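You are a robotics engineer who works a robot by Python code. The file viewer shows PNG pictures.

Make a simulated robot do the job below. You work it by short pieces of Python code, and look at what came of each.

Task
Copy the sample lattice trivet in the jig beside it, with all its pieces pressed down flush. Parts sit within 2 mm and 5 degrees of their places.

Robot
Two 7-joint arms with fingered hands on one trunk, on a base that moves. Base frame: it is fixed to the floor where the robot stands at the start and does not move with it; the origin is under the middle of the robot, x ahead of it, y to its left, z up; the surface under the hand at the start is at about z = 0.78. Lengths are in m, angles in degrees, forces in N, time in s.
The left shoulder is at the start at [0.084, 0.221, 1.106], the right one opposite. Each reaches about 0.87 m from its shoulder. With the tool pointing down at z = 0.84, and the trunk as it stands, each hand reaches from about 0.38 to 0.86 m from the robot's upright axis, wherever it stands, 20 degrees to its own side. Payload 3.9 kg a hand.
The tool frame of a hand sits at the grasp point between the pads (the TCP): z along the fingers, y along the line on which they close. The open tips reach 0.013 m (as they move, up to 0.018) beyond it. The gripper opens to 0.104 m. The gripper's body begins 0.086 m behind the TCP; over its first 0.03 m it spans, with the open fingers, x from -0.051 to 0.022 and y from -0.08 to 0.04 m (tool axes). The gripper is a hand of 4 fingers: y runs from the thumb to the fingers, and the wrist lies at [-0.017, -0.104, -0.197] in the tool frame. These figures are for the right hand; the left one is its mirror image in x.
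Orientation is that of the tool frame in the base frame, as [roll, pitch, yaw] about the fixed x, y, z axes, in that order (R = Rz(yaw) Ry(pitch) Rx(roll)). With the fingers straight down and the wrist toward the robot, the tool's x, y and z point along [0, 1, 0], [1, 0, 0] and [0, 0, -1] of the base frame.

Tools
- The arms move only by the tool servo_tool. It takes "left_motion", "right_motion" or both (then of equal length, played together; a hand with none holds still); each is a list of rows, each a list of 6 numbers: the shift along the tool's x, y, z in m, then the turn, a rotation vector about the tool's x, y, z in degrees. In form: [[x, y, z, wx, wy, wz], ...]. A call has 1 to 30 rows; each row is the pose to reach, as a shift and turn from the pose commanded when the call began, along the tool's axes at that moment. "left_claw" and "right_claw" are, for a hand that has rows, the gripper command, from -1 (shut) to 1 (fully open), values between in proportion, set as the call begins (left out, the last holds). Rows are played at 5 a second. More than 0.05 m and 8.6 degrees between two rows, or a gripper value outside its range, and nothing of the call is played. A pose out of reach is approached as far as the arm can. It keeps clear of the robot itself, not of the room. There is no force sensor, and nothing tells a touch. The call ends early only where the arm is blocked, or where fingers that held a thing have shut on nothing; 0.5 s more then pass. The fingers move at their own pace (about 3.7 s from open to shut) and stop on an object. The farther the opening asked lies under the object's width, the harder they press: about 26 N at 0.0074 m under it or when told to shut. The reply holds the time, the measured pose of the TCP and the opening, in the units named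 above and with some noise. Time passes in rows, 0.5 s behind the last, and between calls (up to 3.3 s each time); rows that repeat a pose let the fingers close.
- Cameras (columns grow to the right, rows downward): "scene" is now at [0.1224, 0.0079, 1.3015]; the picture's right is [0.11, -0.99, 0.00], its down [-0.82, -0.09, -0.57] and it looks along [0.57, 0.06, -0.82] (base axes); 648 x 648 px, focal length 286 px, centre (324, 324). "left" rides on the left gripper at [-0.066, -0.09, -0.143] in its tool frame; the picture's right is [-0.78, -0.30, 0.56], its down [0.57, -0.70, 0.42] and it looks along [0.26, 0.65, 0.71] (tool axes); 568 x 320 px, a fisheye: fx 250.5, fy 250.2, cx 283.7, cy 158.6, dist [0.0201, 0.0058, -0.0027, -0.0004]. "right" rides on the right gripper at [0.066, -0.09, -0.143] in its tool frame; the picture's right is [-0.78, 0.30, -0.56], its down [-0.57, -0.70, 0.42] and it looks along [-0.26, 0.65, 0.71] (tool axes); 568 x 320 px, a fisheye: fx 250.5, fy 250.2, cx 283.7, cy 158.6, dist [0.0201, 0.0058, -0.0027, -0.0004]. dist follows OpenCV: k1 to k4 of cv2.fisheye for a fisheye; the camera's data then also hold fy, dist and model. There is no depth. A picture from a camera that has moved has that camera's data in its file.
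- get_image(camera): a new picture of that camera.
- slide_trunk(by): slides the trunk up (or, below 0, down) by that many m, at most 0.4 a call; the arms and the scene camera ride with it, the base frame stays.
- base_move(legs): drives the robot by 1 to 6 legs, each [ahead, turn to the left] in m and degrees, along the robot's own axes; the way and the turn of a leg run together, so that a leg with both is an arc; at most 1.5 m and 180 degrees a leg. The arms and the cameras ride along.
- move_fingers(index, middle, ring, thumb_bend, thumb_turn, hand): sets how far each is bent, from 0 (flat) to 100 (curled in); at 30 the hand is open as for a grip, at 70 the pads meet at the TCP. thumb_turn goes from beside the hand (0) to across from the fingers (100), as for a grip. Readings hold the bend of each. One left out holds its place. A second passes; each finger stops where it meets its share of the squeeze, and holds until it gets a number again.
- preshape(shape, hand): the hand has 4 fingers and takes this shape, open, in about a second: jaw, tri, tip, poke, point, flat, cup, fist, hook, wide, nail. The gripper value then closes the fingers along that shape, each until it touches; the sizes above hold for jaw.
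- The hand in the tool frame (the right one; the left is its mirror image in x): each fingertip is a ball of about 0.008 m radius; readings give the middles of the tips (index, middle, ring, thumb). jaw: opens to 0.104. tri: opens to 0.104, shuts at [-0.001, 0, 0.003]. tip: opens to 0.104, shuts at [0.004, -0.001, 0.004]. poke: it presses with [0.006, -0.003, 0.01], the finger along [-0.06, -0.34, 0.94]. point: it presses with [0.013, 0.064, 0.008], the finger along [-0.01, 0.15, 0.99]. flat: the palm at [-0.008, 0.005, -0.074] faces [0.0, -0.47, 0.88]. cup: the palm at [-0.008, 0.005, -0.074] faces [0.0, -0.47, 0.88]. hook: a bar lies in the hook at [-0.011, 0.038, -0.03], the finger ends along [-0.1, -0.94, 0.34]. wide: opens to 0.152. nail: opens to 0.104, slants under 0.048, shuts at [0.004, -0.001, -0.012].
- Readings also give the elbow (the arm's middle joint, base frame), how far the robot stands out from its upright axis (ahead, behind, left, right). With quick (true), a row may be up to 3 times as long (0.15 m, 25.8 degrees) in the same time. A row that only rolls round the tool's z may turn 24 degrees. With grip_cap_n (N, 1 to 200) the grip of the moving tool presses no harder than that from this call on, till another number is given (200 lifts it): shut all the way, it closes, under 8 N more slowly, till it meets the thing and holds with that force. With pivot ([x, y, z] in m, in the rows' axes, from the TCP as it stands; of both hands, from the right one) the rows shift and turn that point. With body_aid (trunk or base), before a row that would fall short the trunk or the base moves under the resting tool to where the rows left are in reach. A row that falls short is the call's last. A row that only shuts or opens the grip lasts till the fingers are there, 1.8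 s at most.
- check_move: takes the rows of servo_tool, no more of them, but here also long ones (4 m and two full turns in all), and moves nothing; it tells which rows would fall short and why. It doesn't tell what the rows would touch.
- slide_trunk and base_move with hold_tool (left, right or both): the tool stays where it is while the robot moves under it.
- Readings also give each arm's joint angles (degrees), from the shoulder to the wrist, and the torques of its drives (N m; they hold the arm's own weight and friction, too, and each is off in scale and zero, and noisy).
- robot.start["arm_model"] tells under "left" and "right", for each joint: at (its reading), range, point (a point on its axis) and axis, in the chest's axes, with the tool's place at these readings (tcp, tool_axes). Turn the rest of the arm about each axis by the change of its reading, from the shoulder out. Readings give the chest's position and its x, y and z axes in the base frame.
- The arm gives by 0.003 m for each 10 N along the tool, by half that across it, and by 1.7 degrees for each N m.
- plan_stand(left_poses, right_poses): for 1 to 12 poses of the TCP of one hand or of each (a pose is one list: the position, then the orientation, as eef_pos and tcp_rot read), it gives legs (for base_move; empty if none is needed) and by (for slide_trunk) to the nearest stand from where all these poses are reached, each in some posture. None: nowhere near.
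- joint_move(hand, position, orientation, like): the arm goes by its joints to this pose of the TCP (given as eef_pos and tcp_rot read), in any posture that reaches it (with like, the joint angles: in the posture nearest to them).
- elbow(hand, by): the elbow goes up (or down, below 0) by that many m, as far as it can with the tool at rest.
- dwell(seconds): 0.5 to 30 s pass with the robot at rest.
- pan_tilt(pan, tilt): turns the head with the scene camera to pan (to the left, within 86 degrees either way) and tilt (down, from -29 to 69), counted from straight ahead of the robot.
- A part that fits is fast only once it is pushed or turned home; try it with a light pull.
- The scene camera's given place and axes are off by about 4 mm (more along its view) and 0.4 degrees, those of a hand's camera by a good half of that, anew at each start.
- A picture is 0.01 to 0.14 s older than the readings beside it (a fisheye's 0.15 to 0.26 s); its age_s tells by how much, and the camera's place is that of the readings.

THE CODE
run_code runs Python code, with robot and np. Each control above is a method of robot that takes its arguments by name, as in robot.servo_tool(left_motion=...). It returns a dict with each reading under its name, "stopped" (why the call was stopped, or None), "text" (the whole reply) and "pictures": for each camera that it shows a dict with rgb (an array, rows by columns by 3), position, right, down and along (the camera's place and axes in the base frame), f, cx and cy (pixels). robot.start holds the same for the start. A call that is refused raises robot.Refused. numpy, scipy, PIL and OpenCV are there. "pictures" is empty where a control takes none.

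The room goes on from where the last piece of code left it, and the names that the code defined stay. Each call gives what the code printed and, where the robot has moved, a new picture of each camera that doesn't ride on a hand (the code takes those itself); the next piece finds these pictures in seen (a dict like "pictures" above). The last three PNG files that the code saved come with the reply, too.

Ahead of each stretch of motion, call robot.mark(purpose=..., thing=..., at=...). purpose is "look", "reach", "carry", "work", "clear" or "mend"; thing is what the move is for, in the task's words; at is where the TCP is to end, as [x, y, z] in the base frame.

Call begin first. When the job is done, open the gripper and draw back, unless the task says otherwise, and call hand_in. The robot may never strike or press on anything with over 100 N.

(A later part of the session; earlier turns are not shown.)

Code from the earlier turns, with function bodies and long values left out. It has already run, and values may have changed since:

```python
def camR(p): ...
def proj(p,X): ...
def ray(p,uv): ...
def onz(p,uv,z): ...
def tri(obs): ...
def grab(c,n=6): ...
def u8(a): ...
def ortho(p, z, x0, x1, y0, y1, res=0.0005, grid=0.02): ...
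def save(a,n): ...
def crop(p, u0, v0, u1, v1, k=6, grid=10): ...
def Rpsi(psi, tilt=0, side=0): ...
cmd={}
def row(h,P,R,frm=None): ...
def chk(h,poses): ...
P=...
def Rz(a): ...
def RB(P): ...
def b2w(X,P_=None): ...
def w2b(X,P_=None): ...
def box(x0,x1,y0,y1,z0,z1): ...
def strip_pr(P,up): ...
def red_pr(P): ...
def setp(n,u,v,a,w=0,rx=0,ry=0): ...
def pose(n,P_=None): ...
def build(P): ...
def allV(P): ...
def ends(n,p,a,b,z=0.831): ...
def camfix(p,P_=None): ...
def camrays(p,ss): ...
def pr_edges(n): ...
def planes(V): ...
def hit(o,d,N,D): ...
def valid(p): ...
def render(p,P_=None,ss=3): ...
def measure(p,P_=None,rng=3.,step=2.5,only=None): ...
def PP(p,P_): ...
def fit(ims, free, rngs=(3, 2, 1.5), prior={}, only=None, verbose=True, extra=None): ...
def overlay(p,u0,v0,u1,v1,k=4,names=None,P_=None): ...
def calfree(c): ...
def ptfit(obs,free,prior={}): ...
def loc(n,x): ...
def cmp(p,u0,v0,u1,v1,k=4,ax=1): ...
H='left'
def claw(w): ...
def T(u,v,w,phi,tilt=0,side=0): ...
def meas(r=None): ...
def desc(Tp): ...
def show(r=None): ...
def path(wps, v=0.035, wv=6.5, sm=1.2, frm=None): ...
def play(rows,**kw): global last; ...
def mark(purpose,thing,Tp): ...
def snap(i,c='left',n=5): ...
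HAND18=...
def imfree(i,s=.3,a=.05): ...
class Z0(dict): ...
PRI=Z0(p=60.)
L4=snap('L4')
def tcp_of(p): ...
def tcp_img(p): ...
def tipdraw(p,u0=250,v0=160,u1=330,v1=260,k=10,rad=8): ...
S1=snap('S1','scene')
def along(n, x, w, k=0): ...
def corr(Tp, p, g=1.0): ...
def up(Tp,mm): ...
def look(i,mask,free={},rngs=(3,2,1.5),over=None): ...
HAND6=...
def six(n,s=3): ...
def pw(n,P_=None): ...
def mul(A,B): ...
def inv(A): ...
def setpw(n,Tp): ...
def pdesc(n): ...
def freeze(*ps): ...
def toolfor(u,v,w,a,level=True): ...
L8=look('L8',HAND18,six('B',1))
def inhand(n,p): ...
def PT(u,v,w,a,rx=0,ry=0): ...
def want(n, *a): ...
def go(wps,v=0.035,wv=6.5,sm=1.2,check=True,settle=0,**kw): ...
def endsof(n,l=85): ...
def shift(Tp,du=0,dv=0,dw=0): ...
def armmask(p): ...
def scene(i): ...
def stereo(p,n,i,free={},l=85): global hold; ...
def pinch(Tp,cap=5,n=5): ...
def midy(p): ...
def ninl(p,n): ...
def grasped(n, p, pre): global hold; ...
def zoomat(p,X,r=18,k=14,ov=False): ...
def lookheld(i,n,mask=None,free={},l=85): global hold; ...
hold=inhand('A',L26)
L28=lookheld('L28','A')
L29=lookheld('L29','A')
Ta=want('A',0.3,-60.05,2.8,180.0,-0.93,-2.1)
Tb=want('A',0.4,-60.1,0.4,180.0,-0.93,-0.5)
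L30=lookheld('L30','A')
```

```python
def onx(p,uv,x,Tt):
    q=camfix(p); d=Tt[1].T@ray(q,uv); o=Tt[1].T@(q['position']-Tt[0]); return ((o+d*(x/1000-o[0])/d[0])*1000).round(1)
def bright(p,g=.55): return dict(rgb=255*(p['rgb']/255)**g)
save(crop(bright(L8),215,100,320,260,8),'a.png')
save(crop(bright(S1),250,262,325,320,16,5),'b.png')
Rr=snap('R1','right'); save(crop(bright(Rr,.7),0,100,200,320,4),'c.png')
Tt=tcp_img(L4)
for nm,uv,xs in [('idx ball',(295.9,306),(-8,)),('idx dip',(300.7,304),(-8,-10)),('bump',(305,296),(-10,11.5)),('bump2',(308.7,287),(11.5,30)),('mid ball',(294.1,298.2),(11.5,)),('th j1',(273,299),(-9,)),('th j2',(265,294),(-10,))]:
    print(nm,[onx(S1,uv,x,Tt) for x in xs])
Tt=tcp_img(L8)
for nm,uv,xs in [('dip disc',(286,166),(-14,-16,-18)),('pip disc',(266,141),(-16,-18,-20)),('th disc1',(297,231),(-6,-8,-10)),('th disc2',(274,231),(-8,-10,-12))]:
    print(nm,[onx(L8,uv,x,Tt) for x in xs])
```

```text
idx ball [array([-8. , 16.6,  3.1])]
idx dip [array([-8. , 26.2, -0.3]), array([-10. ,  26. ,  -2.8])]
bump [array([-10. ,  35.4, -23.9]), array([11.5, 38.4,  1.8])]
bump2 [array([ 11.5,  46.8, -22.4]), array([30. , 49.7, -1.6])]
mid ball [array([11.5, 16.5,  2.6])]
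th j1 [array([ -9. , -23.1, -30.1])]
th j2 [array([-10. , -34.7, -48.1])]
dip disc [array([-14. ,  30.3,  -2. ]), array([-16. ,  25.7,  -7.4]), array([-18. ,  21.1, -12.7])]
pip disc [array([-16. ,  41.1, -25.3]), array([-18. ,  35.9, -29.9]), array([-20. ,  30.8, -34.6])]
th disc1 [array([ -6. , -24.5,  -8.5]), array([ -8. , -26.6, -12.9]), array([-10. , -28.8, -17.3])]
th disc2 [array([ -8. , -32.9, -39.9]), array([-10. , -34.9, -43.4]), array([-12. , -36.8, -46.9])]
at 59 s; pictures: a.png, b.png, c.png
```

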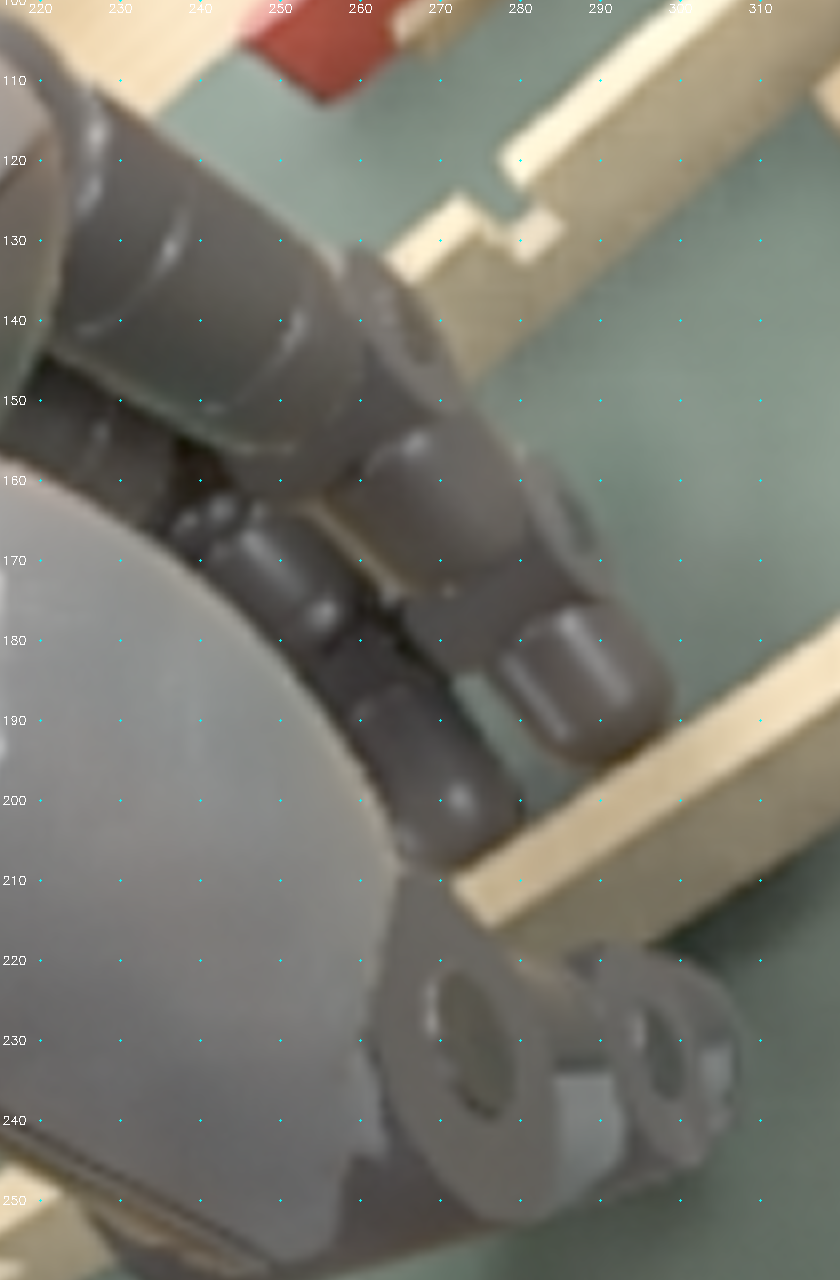

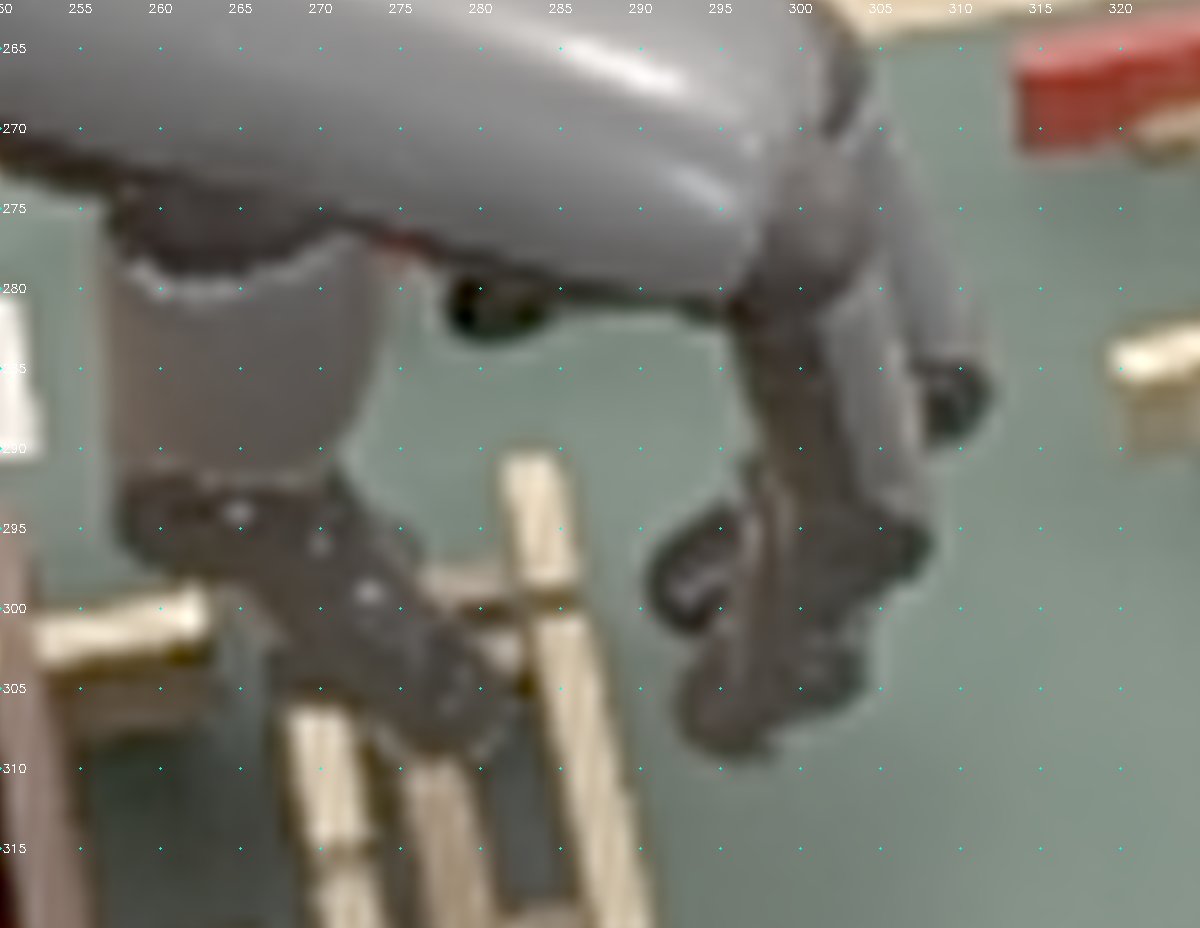

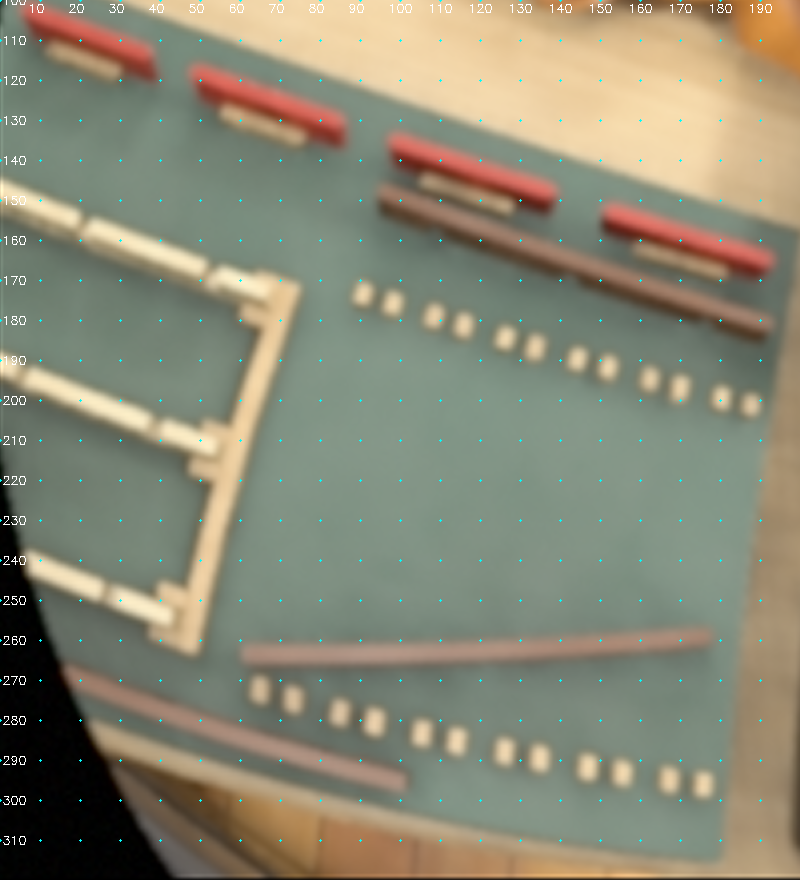

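```python
mark('work','third light strip',shift(cmd[H],0.7,0,0.9))
go([shift(cmd[H],0.7,0.05,0.9)+(0.0012,)],sm=.5)
c0=cmd[H]
mark('clear','third light strip',up(c0,30))
play([[0,0,0,0,0,0]],left_claw=claw(18))
gE=along('E',26,13.2); print(gE)
Tc=shift(T(*gE),0.8,0.3,-0.4)
rows=path([up(c0,32)+(0.015,),up(Tc,34),up(Tc,22)+(0.012,),up(Tc,2)+(0.009,),Tc+(0.002,)]); rows+=[rows[-1]]
XR=cmd['right'][0]+[-0.02,-0.10,0.10]; rr=np.array(row('right',XR,cmd['right'][1])); n=len(rows)
s=np.clip((np.arange(n)+1)/8,0,1); s=s*s*(3-2*s); rrows=[list(map(float,rr*x)) for x in s]
t=robot.check_move(left_motion=rows,right_motion=rrows)['text']; print(t); assert t.startswith('every')
mark('reach','first dark strip',Tc)
play(rows,right_motion=rrows); cmd['right']=(XR,cmd['right'][1])
setp('A',0.3,-60,180); setp('B',0.46,0,180.1); setp('C',0.5,60,-0.1)
L31=look('L31',HAND18,{n+k:1 for n in 'AEF' for k in 'uva'})
print(along('E',26,13.2))
save(overlay(L31,120,60,470,320,4),'a.png')
```

```text
t 59.6 stopped None | cmd [-15.59 -57.76  11.65   1.71  -2.59  -0.31] meas [-16.39 -57.83  14.33   1.87  -2.5   -0.1 ] grip 0.0006
   tips [[-7.2, 6.2, 3.7], [10.5, 7.7, 4.9], [30.2, -4.7, -62.9], [-0.1, -11.7, 2.9]] bend [70.0, 69.0, 100.0, 68.0, 100.0] q [51.2, 42.6, -80.4, 136.1, 20.5, -112.1, 116.9] tq [10.27, -1.03, 6.11, 2.35, -0.91, 0.02, 0.11] chest [-0.0002, 0.0004, 1.1002]
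t 61.1 stopped None | cmd [-15.59 -57.76  11.65   1.71  -2.59  -0.31] meas [-16.05 -58.06  13.33   1.88  -2.6   -0.3 ] grip 0.025
   tips [[-8.2, 15.6, 4.2], [11.4, 16.9, 3.8], [29.3, -7.9, -54.6], [0.1, -23.2, 2.6]] bend [64.0, 63.0, 95.0, 59.0, 100.0] q [51.2, 42.6, -80.4, 136.1, 20.5, -112.1, 116.9] tq [11.17, -1.52, 5.64, 2.25, -0.88, -0.34, 0.24] chest [-0.0003, 0.0003, 1.1002]
(np.float64(220.3196802480972), np.float64(-35.33622683873382), 13.2, 15.221915305607668)
every row is in reach
left fingertips at the last pose, as now bent (base frame): [[0.539, -0.169, 0.809], [0.529, -0.153, 0.809], [0.498, -0.152, 0.868], [0.502, -0.186, 0.811]]
right fingertips at the last pose, as now bent (base frame): [[0.62, -0.325, 1.146], [0.621, -0.348, 1.145], [0.62, -0.372, 1.149], [0.501, -0.337, 1.148]]
t 64.9 stopped None | cmd [221.12 -35.04  12.8   15.22   0.     0.  ] meas [220.82 -36.05  13.13  15.27   0.    -0.  ] grip 0.0183
   tips [[-8.6, 16.5, 3.2], [11.4, 16.9, 3.8], [30.0, -7.0, -53.8], [0.1, -18.7, 3.7]] bend [64.0, 63.0, 95.0, 63.0, 100.0] q [90.4, 1.9, -91.6, 77.9, 61.8, -96.0, 132.3] tq [15.15, 1.97, 7.58, -1.49, -0.91, -0.61, 0.23] chest [-0.0004, 0.0001, 1.1006]
n [469] med |r| before 1.11 after 0.20
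n [794] med |r| before 0.30 after 0.18
n [877] med |r| before 0.16 after 0.16
L31_x=-1.85(0.28) L31_y=-1.28(0.27) L31_z=1.97(0.15) L31_a=-0.10(0.06) L31_b=-0.16(0.07) L31_c=0.04(0.04) Au=0.18(0.65) Av=-59.89(0.73) Aa=179.81(0.56) Eu=194.92(0.17) Ev=-42.32(0.14) Ea=15.05(0.10) Fu=91.00(0.49) Fv=-90.38(0.17) Fa=-0.70(0.16)
cmd [221.12 -35.04  12.8   15.22   0.     0.  ] cam [220.52 -37.74  13.05  15.27   0.02   0.22] img [219.15 -35.18  13.02  15.17   0.03   0.05]
(np.float64(220.0323488125432), np.float64(-35.56558461090673), 13.2, 15.052044496436823)
at 65 s; pictures: scene, a.png
```

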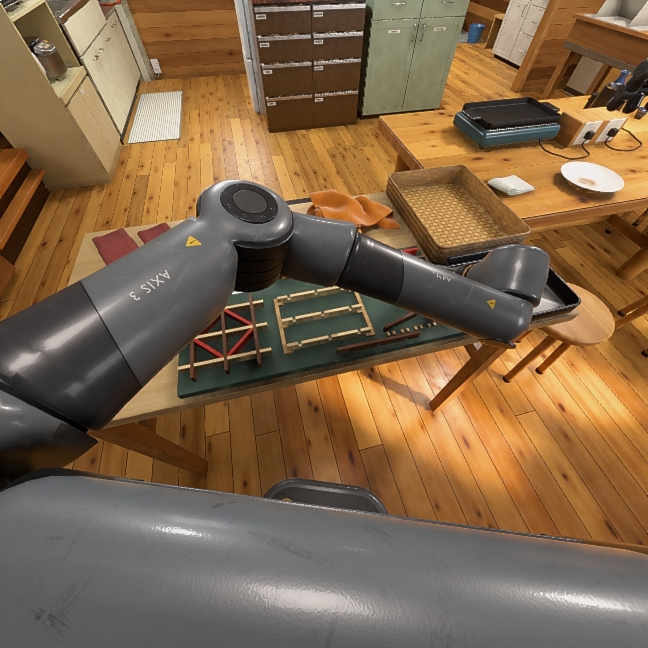

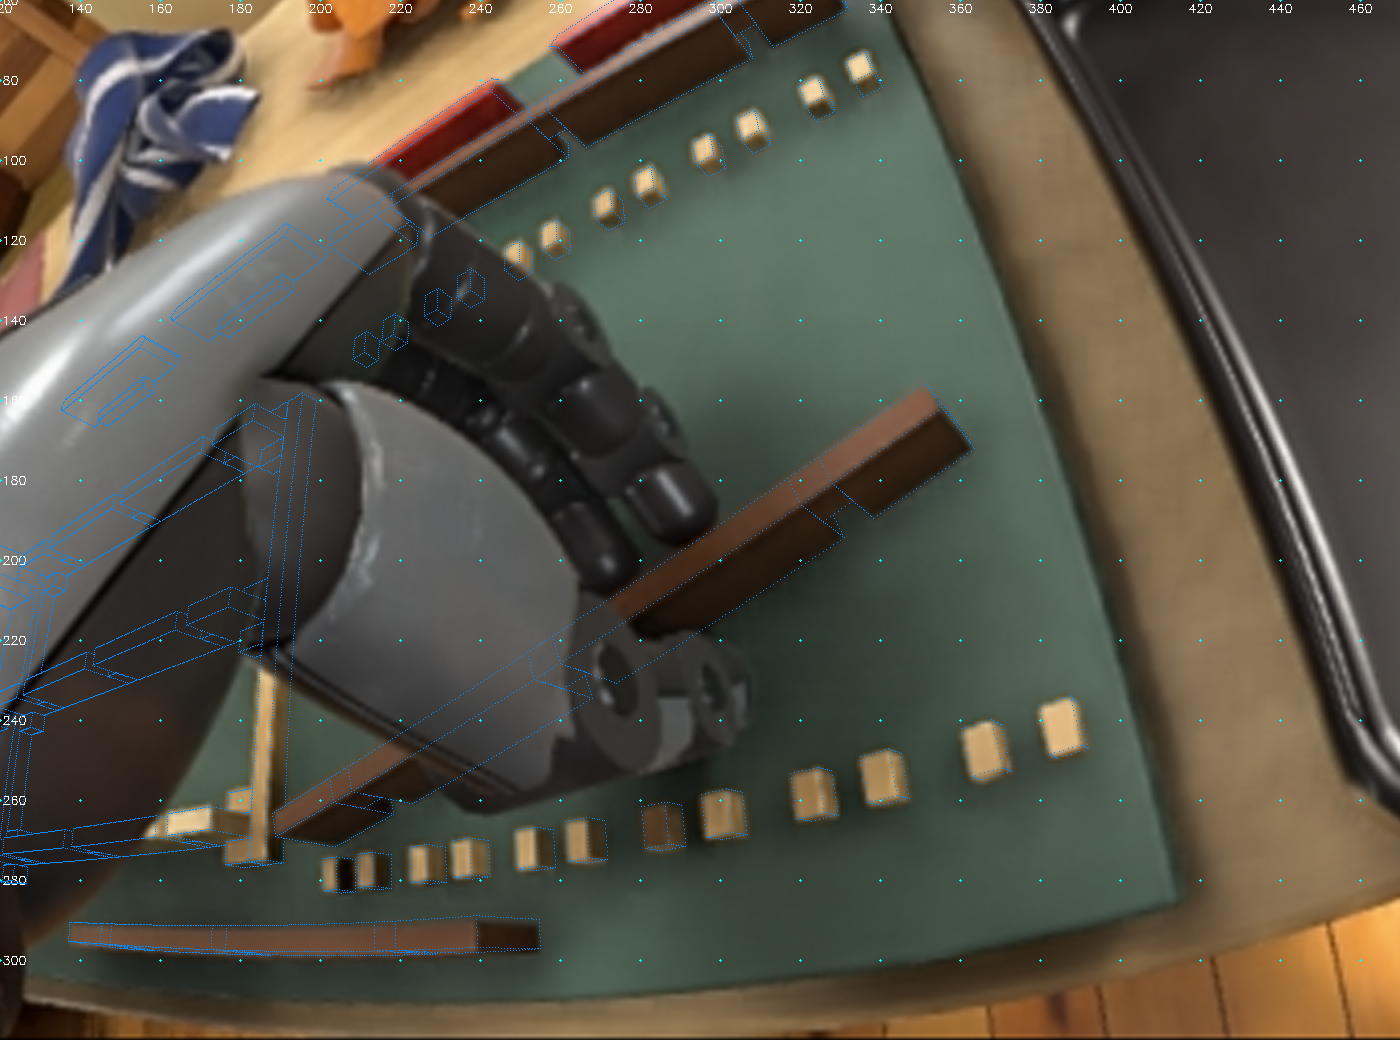

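```python
setp('F',91.44,-91.51,-0.51)
S4=scene('S4')
fit([S4,L31],{**imfree('S4',2,.2),**imfree('L31',1.5,.2),**{n+k:1 for n in 'ABCEF' for k in 'uva'},'Aw':2,'Ary':2},rngs=(1.5,)*4,prior=PRI)
for n in 'ABC': endsof(n)
save(overlay(S4,260,270,440,365,8),'c.png')
assert abs(P['Aw'])<1.2
P['Aw']=P['Ary']=0; freeze(L31,S4)
pre=(P['Eu'],P['Ev'],P['Ea'])
play([[0,0,0,0,0,0]],left_claw=-1,grip_cap_n=5)
L32=look('L32',HAND6); grasped('E',L32,pre)
save(overlay(L32,120,60,470,320,4),'a.png')
```

```text
n [1202, 971] med |r| before 0.11 after 0.10
n [1198, 970] med |r| before 0.10 after 0.10
n [1198, 968] med |r| before 0.10 after 0.10
n [1199, 966] med |r| before 0.09 after 0.09
S4_x=0.12(1.12) S4_y=-0.15(1.06) S4_z=0.17(0.37) S4_a=0.01(0.10) S4_b=0.02(0.10) S4_c=0.02(0.03) L31_x=-1.74(0.27) L31_y=-1.55(0.23) L31_z=2.33(0.14) L31_a=-0.06(0.05) L31_b=-0.11(0.07) L31_c=0.05(0.04) Au=0.24(0.42) Av=-59.92(0.57) Aa=179.93(0.43) Bu=0.30(0.31) Bv=0.10(0.24) Ba=180.03(0.24) Cu=0.06(0.37) Cv=60.22(0.32) Ca=-0.03(0.35) Eu=194.84(0.16) Ev=-42.14(0.12) Ea=15.09(0.09) Fu=90.95(0.36) Fv=-91.29(0.12) Fa=-0.66(0.10) Aw=0.02(0.98) Ary=-0.02(0.71)
 ends [array([ 85.24, -60.02,  -0.02]), array([-84.76, -59.81,   0.05])]
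 ends [array([85.3 ,  0.15,  0.  ]), array([-84.7 ,   0.05,   0.  ])]
 ends [array([-84.94,  60.26,   0.  ]), array([85.06, 60.18,  0.  ])]
t 66.4 stopped None | cmd [221.12 -35.04  12.8   15.22   0.     0.  ] meas [220.75 -36.23  13.03  15.27   0.1    0.1 ] grip 0.0009
   tips [[-8.4, 8.9, 4.3], [10.9, 9.6, 3.9], [30.0, -6.5, -58.4], [0.0, -9.6, 2.7]] bend [68.0, 69.0, 98.0, 70.0, 100.0] q [90.4, 1.9, -91.6, 77.9, 61.8, -96.0, 132.3] tq [15.09, 2.02, 6.97, -1.75, -0.9, -0.48, 0.22] chest [-0.0003, 0.0001, 1.1006]
n [683] med |r| before 0.82 after 0.29
n [865] med |r| before 0.31 after 0.22
n [980] med |r| before 0.18 after 0.15
L32_x=-1.88(0.24) L32_y=-1.38(0.19) L32_z=1.59(0.12) L32_a=0.05(0.04) L32_b=-0.20(0.06) L32_c=0.05(0.03)
cmd [221.12 -35.04  12.8   15.22   0.     0.  ] cam [220.55 -37.9   12.95  15.26   0.04   0.24] img [219.31 -35.91  13.06  15.24   0.17   0.09]
E u=194.78 v=-43.24 w=0.00 a=15.17 rx=-2.55 ry=0.00 | in hand [25.39 -0.76 12.82] [ 177.53    0.11 -179.95]
inliers (115, 0.08)
at 66 s; pictures: scene, c.png, a.png
```

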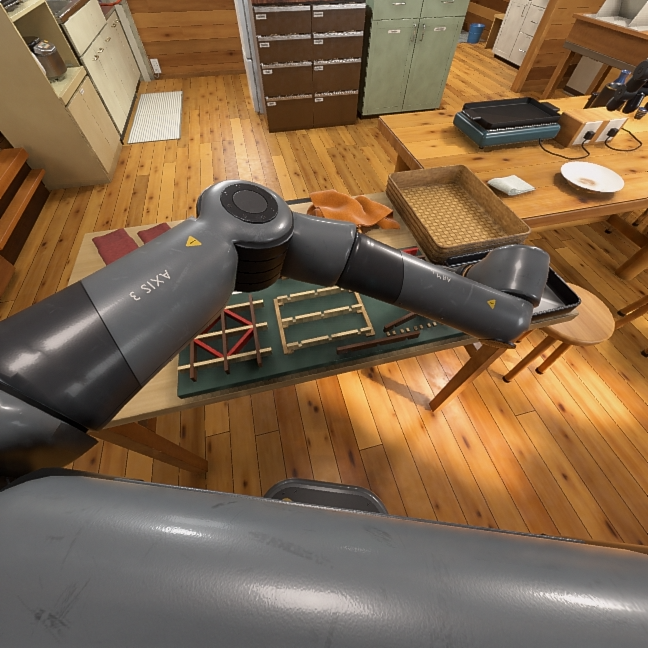

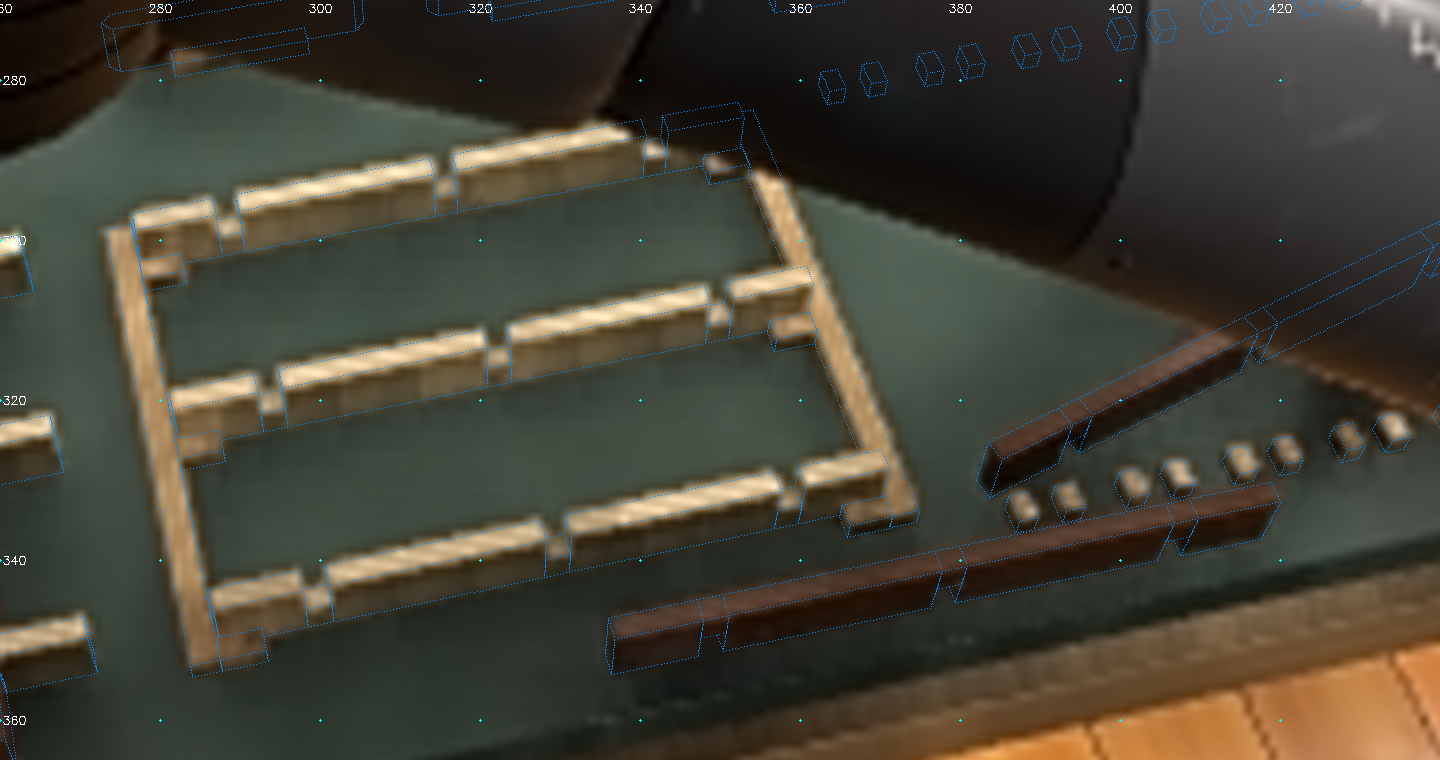

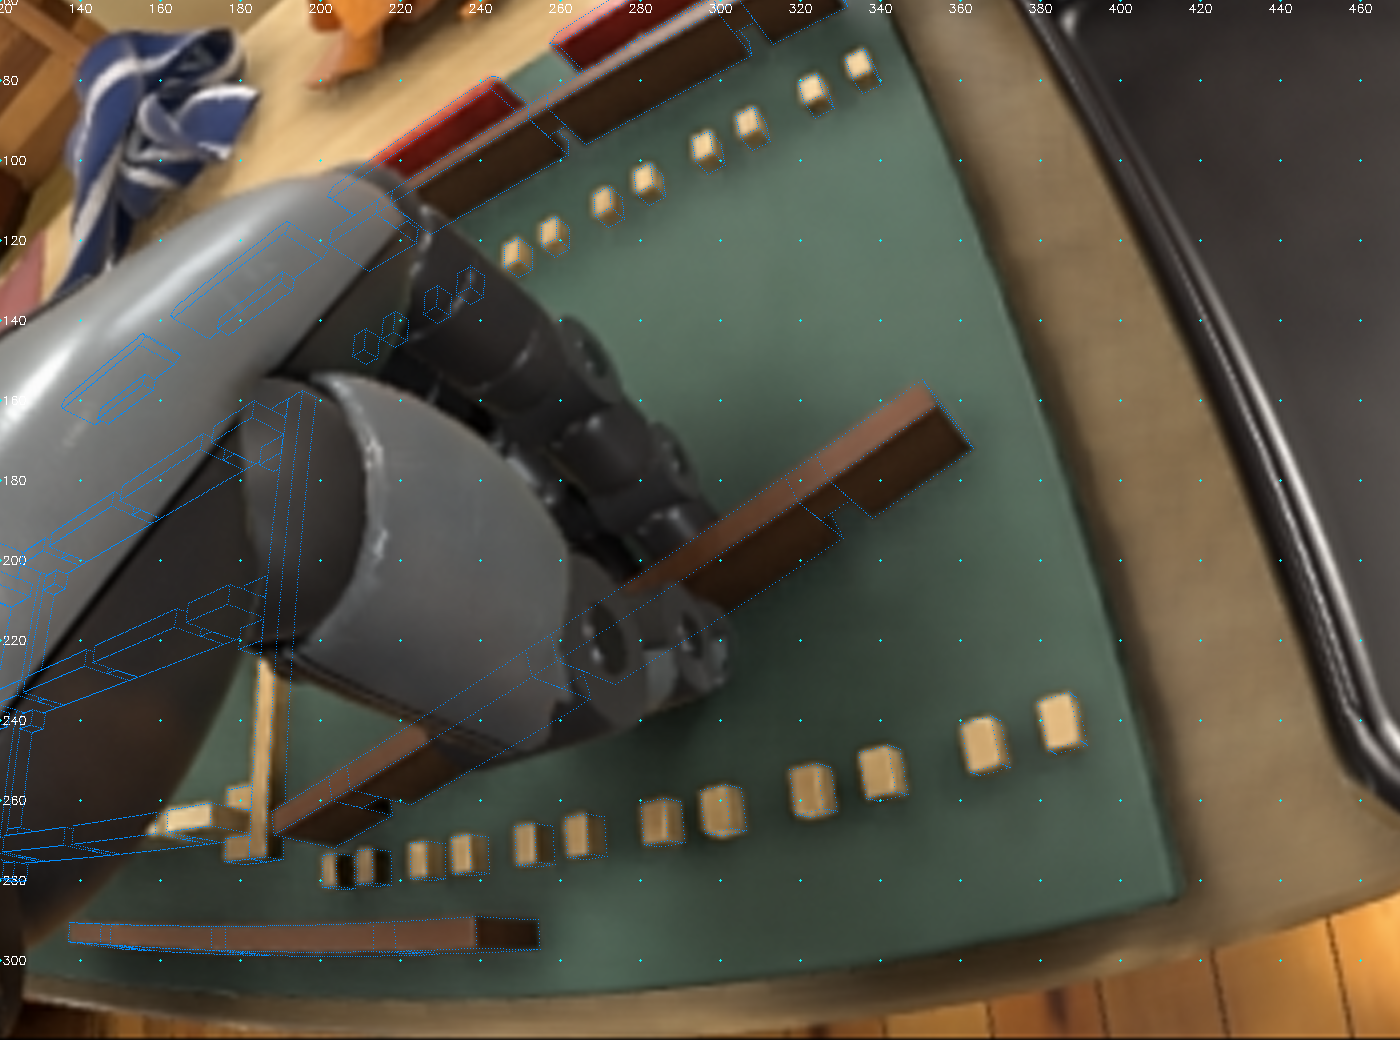

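```python
setp('A',0.35,-59.95,179.95); setp('B',0.42,0,180.08); setp('C',0.4,60.05,-0.1)
Th=shift(toolfor(60,0,23,-90),0.3,0.6,0); print(desc(Th))
mark('carry','first dark strip',toolfor(60.4,0,0,-90))
c0=cmd[H]
go([up(c0,14)+(0.007,),up(c0,38)+(0.015,),up(Th,13),up(Th,3)+(0.007,),Th+(0.002,)],settle=2)
L33=lookheld('L33','E',free={n+k:1 for n in 'ABC' for k in 'uva'})
def stereo(p,n,i,free={},l=85):
    global hold
    p.pop('over',None); s=scene(i)
    fit([p,s],{**imfree(p['id'],1.5,.2),**imfree(i,2,.2),**six(n,6),**free},rngs=(1.5,)*4,prior=PRI,verbose=False)
    print('stereo',{k:round(P[k],2) for k in free}); hold=inhand(n,p); endsof(n,l); freeze(p,s); return s
def cross(n):
    R,t=pose(n)
    for m in 'ABC':
        Rm,tm=pose(m); d=[t+R@np.array([s*60,0,0]) for s in (-1,0,1)]; l=[tm+Rm@np.array([s*60,0,0]) for s in (-1,0,1)]
        e=min((a-b for a in d for b in l),key=lambda e:np.hypot(e[0],e[1])); print('  at',m,'du,dv,w',e.round(2),end='')
    print()
cross('E')
S5=stereo(L33,'E','S5',free={n+k:1 for n in 'ABC' for k in 'uva'}); cross('E')
save(overlay(L33,150,110,420,320,5),'a.png'); save(overlay(S5,270,260,400,360,8),'b.png')
```

```text
[ 61.08 -24.79  35.82 -89.95   0.     0.  ]
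t 72.2 stopped None | cmd [ 61.08 -24.79  35.82 -89.95  -0.    -0.  ] meas [ 61.86 -25.95  36.53 -89.83   0.2   -0.2 ] grip 0.0
   tips [[-8.4, 8.9, 4.3], [10.9, 9.6, 3.9], [29.4, -5.2, -62.8], [0.0, -9.0, 3.7]] bend [68.0, 69.0, 100.0, 70.0, 100.0] q [98.9, 57.7, -110.1, 124.6, 69.8, -22.5, 29.2] tq [14.72, 2.35, 7.72, -1.71, -0.63, 0.84, 0.22] chest [-0.0003, 0.0003, 1.1001]
expected E u=60.26 v=-1.36 w=23.30 a=-89.86 rx=-2.74 ry=-0.37
cmd [ 61.08 -24.79  35.82 -89.95  -0.    -0.  ] img [ 61.51 -26.41  35.89 -89.84   0.24  -0.21] err [ 0.43 -1.62  0.07  0.11  0.24 -0.21] {'Au': 0.25, 'Av': -59.88, 'Aa': 179.86, 'Bu': 0.32, 'Bv': 0.07, 'Ba': 179.97, 'Cu': 0.4, 'Cv': 60.25, 'Ca': -0.15}
E u=59.69 v=-1.49 w=21.91 a=-88.36 rx=-2.10 ry=-2.29 | in hand [24.98 -1.69 13.9 ] [178.15   2.09 178.52]
 ends [array([57.25, 83.41, 18.51]), array([ 62.12, -86.38,  25.3 ])]
inliers (137, 0.08)
  at A du,dv,w [ 1.15 -1.39 24.31]  at B du,dv,w [-0.63 -1.53 21.91]  at C du,dv,w [-2.43 -1.65 19.51]
stereo {'Au': 0.23, 'Av': -59.87, 'Aa': 179.86, 'Bu': 0.28, 'Bv': 0.07, 'Ba': 180.01, 'Cu': 0.37, 'Cv': 60.26, 'Ca': -0.16}
E u=59.72 v=-1.47 w=21.81 a=-88.32 rx=-2.14 ry=-2.25 | in hand [25.   -1.63 14.01] [178.11   2.04 178.49]
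 ends [array([57.24, 83.43, 18.48]), array([ 62.21, -86.37,  25.15])]
  at A du,dv,w [ 1.24 -1.38 24.17]  at B du,dv,w [-0.56 -1.55 21.81]  at C du,dv,w [-2.41 -1.64 19.46]
at 72 s; pictures: scene, a.png, b.png
```

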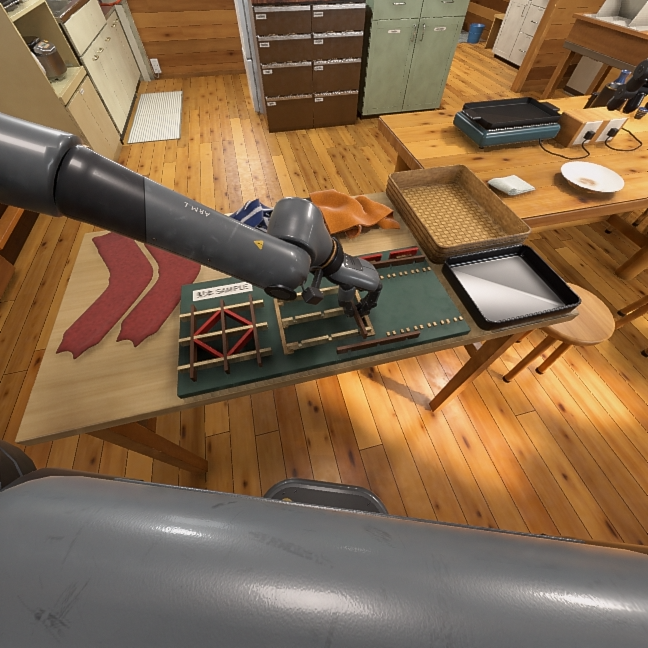

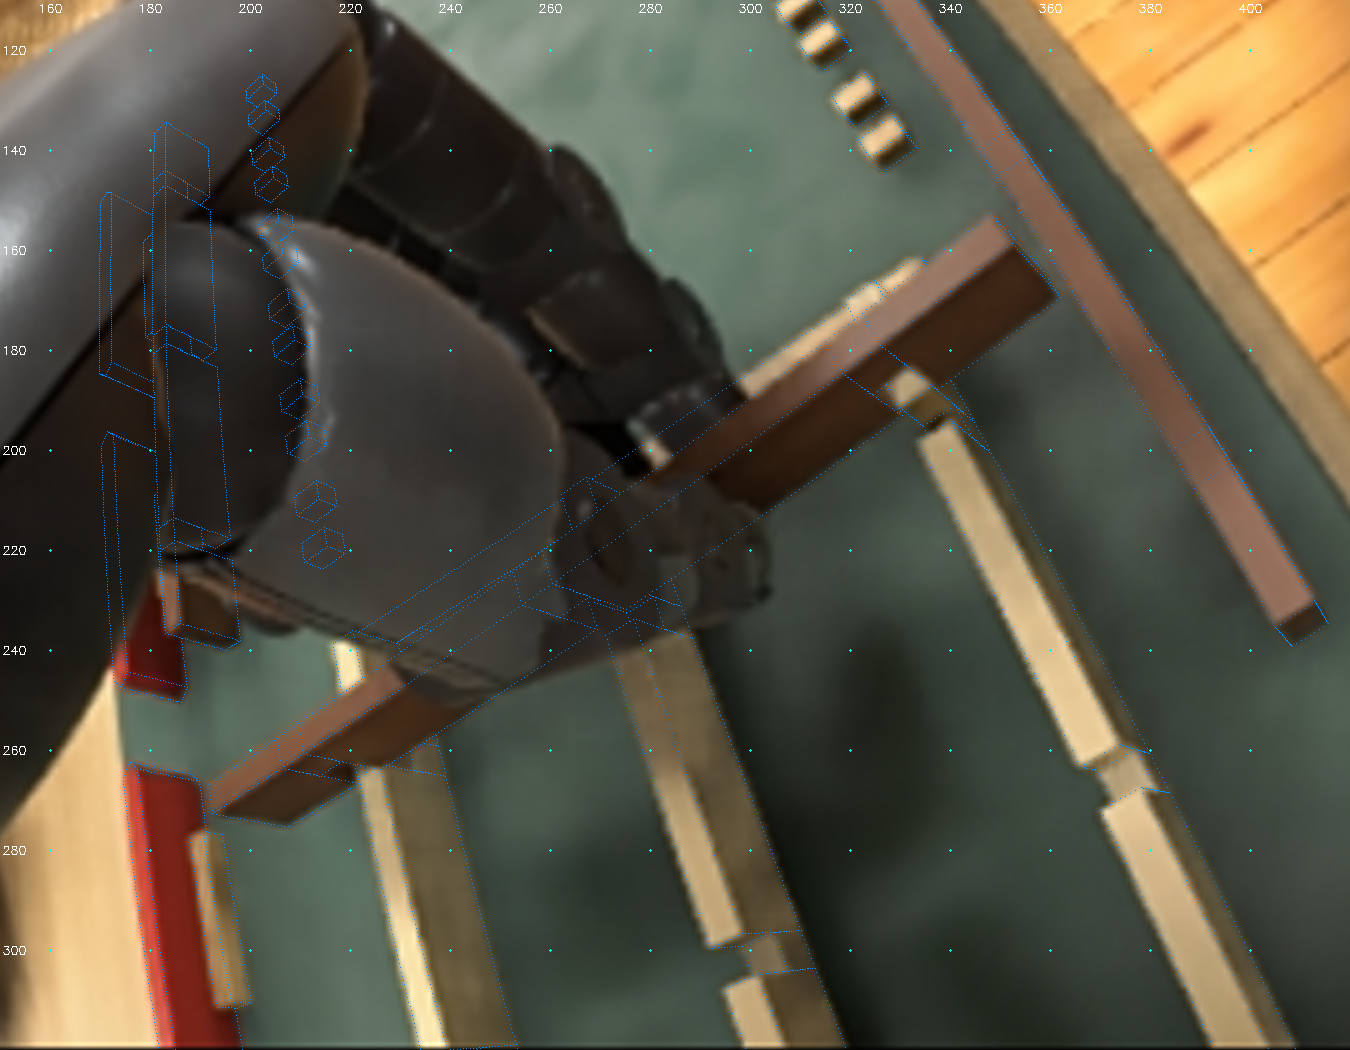

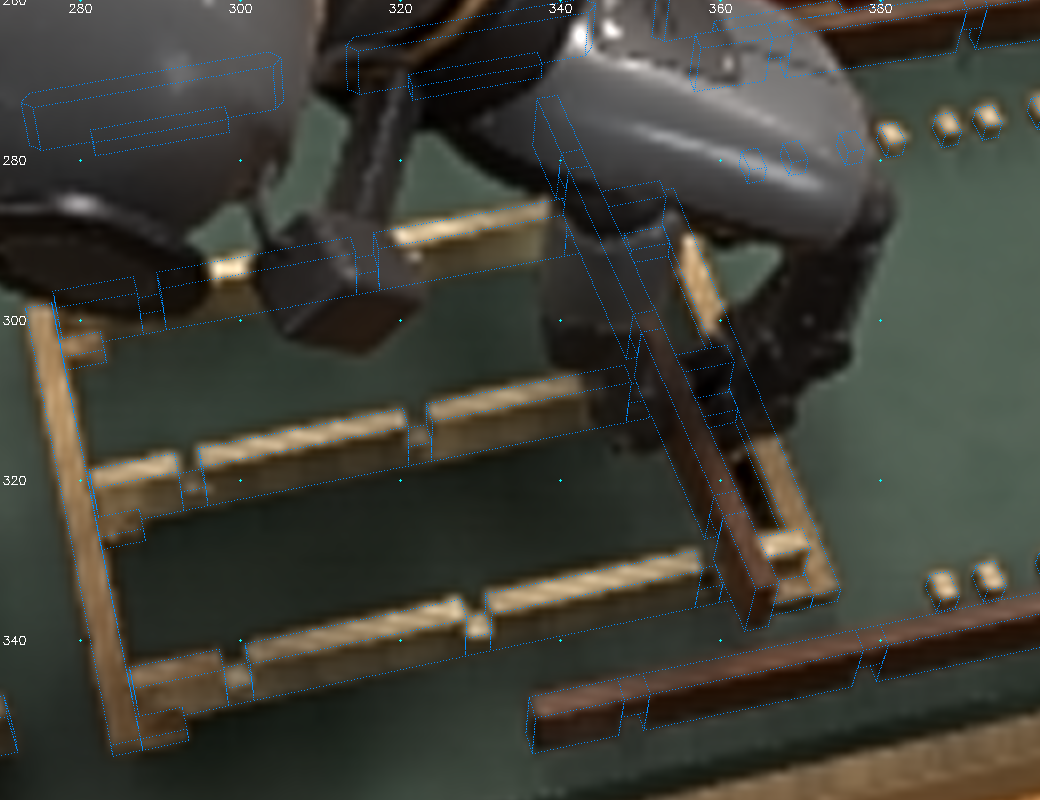

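```python
Ta=want('E',60.1,0.1,19.2,-90.05,-3.5,-0.2)
go([Ta+(0.0012,)],sm=.7,wv=1.2,settle=2)
L34=lookheld('L34','E'); cross('E')
save(overlay(L34,150,110,420,320,5),'a.png')
```

```text
t 73.8 stopped None | cmd [ 61.07 -23.73  32.35 -91.68   1.42   2.01] meas [ 61.17 -22.38  32.63 -91.49   1.3    1.8 ] grip 0.0
   tips [[-8.4, 8.9, 4.3], [10.9, 9.6, 3.9], [29.4, -5.2, -62.8], [0.0, -9.0, 3.7]] bend [68.0, 69.0, 100.0, 70.0, 100.0] q [99.4, 56.8, -110.5, 124.2, 69.3, -23.4, 27.7] tq [14.47, 1.98, 7.32, -1.81, -0.59, 0.72, 0.23] chest [-0.0003, 0.0003, 1.1001]
expected E u=59.88 v=1.56 w=19.65 a=-90.08 rx=-3.14 ry=-0.17
cmd [ 61.07 -23.73  32.35 -91.68   1.42   2.01] img [ 61.09 -23.92  32.82 -91.59   1.3    1.83] err [ 0.02 -0.19  0.47  0.09 -0.12 -0.18] {}
E u=59.84 v=1.50 w=19.75 a=-90.13 rx=-3.02 ry=-0.27 | in hand [24.94 -1.66 13.91] [178.23   2.14 178.54]
 ends [array([60.03, 86.5 , 19.35]), array([ 59.66, -83.5 ,  20.16])]
inliers (117, 0.09)
  at A du,dv,w [-0.52  1.52 20.04]  at B du,dv,w [-0.44  1.42 19.75]  at C du,dv,w [-0.4   1.41 19.47]
at 74 s; pictures: scene, a.png
```

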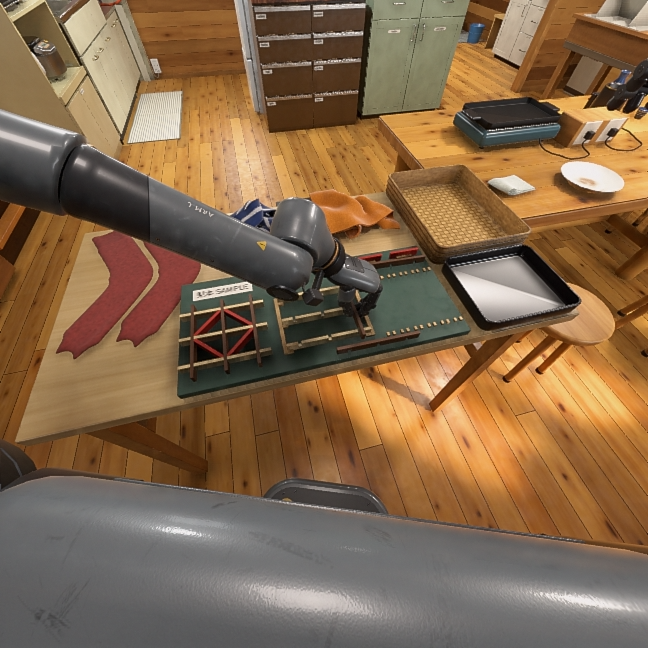

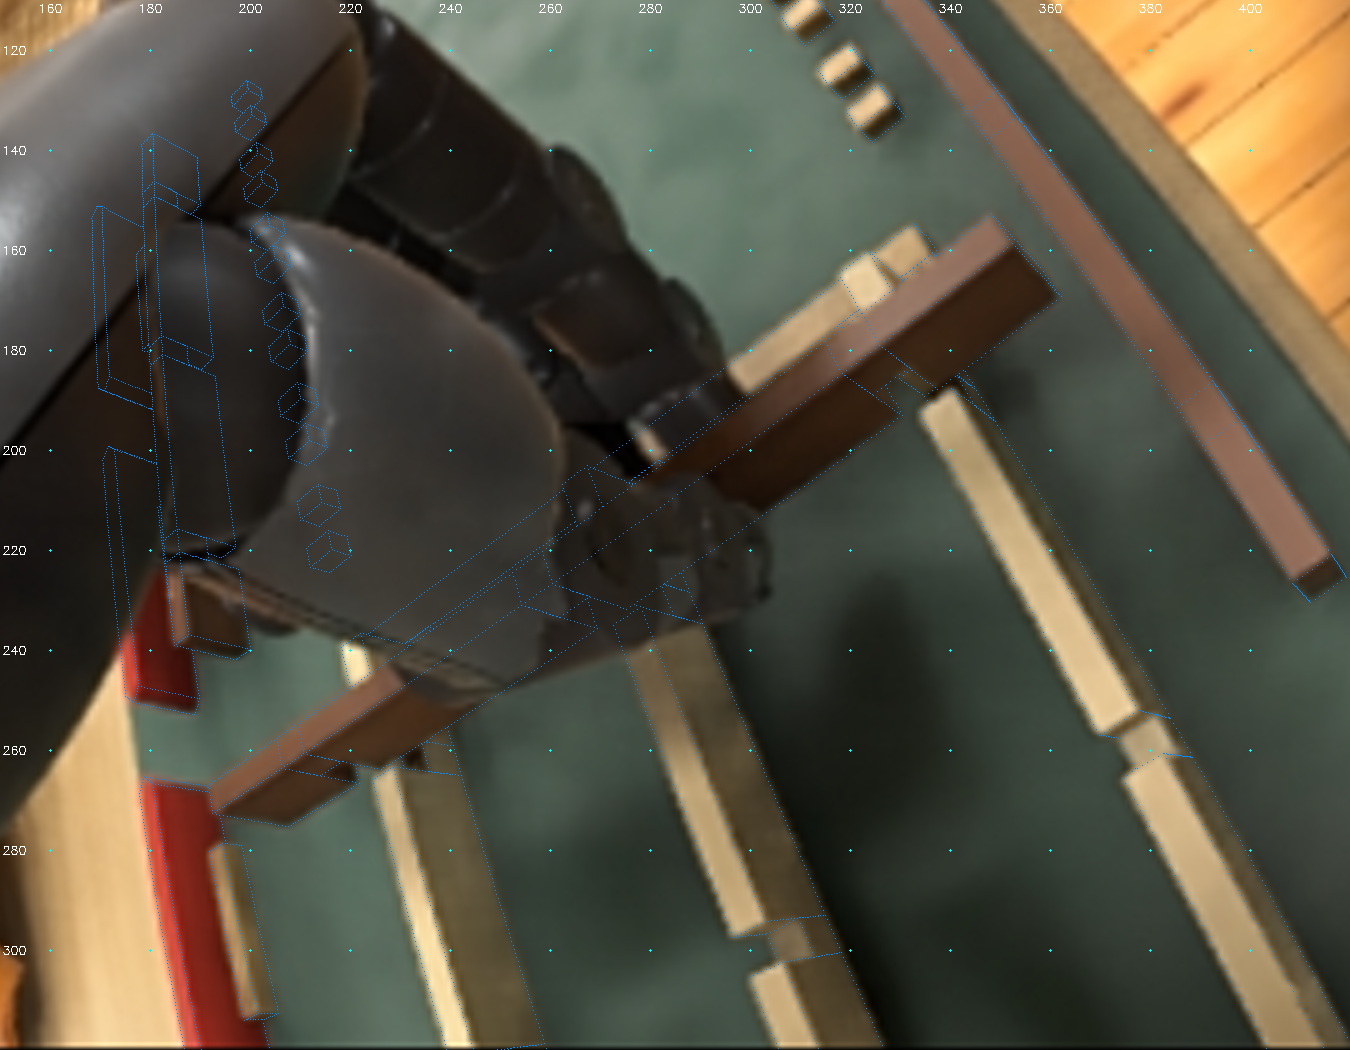

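```python
c0=cmd[H]
go([shift(c0,0.1,0,-1.7)+(0.0012,),shift(c0,0.7,0,-3.0)+(0.0006,),shift(c0,0.7,0,-4.2)+(0.001,)],sm=.5,settle=1)
L35=lookheld('L35','E'); cross('E')
save(overlay(L35,150,110,420,320,5),'a.png')
```

```text
t 75.8 stopped None | cmd [ 61.77 -23.73  28.15 -91.68   1.42   2.01] meas [ 60.81 -21.07  29.03 -91.49   1.3    1.8 ] grip 0.0
   tips [[-8.4, 8.9, 4.3], [10.9, 9.6, 3.9], [29.4, -5.2, -62.8], [0.3, -8.5, 3.3]] bend [68.0, 69.0, 100.0, 70.0, 100.0] q [98.6, 56.6, -110.6, 123.8, 68.4, -23.2, 27.9] tq [15.45, 2.41, 7.32, -1.73, -0.61, 0.69, 0.18] chest [-0.0003, 0.0003, 1.1001]
expected E u=59.62 v=2.43 w=15.13 a=-90.08 rx=-2.99 ry=-0.23
cmd [ 61.77 -23.73  28.15 -91.68   1.42   2.01] img [ 60.89 -23.    28.18 -91.54   1.27   1.88] err [-0.88  0.73  0.03  0.14 -0.15 -0.13] {}
E u=60.12 v=2.77 w=14.71 a=-90.58 rx=-4.06 ry=-0.37 | in hand [25.29 -1.17 14.33] [177.17   2.27 179.05]
 ends [array([60.98, 87.77, 14.16]), array([ 59.26, -82.22,  15.26])]
inliers (124, 0.08)
  at A du,dv,w [-0.72  2.8  15.1 ]  at B du,dv,w [-0.16  2.69 14.71]  at C du,dv,w [ 0.35  2.68 14.32]
at 76 s; pictures: scene, a.png
```

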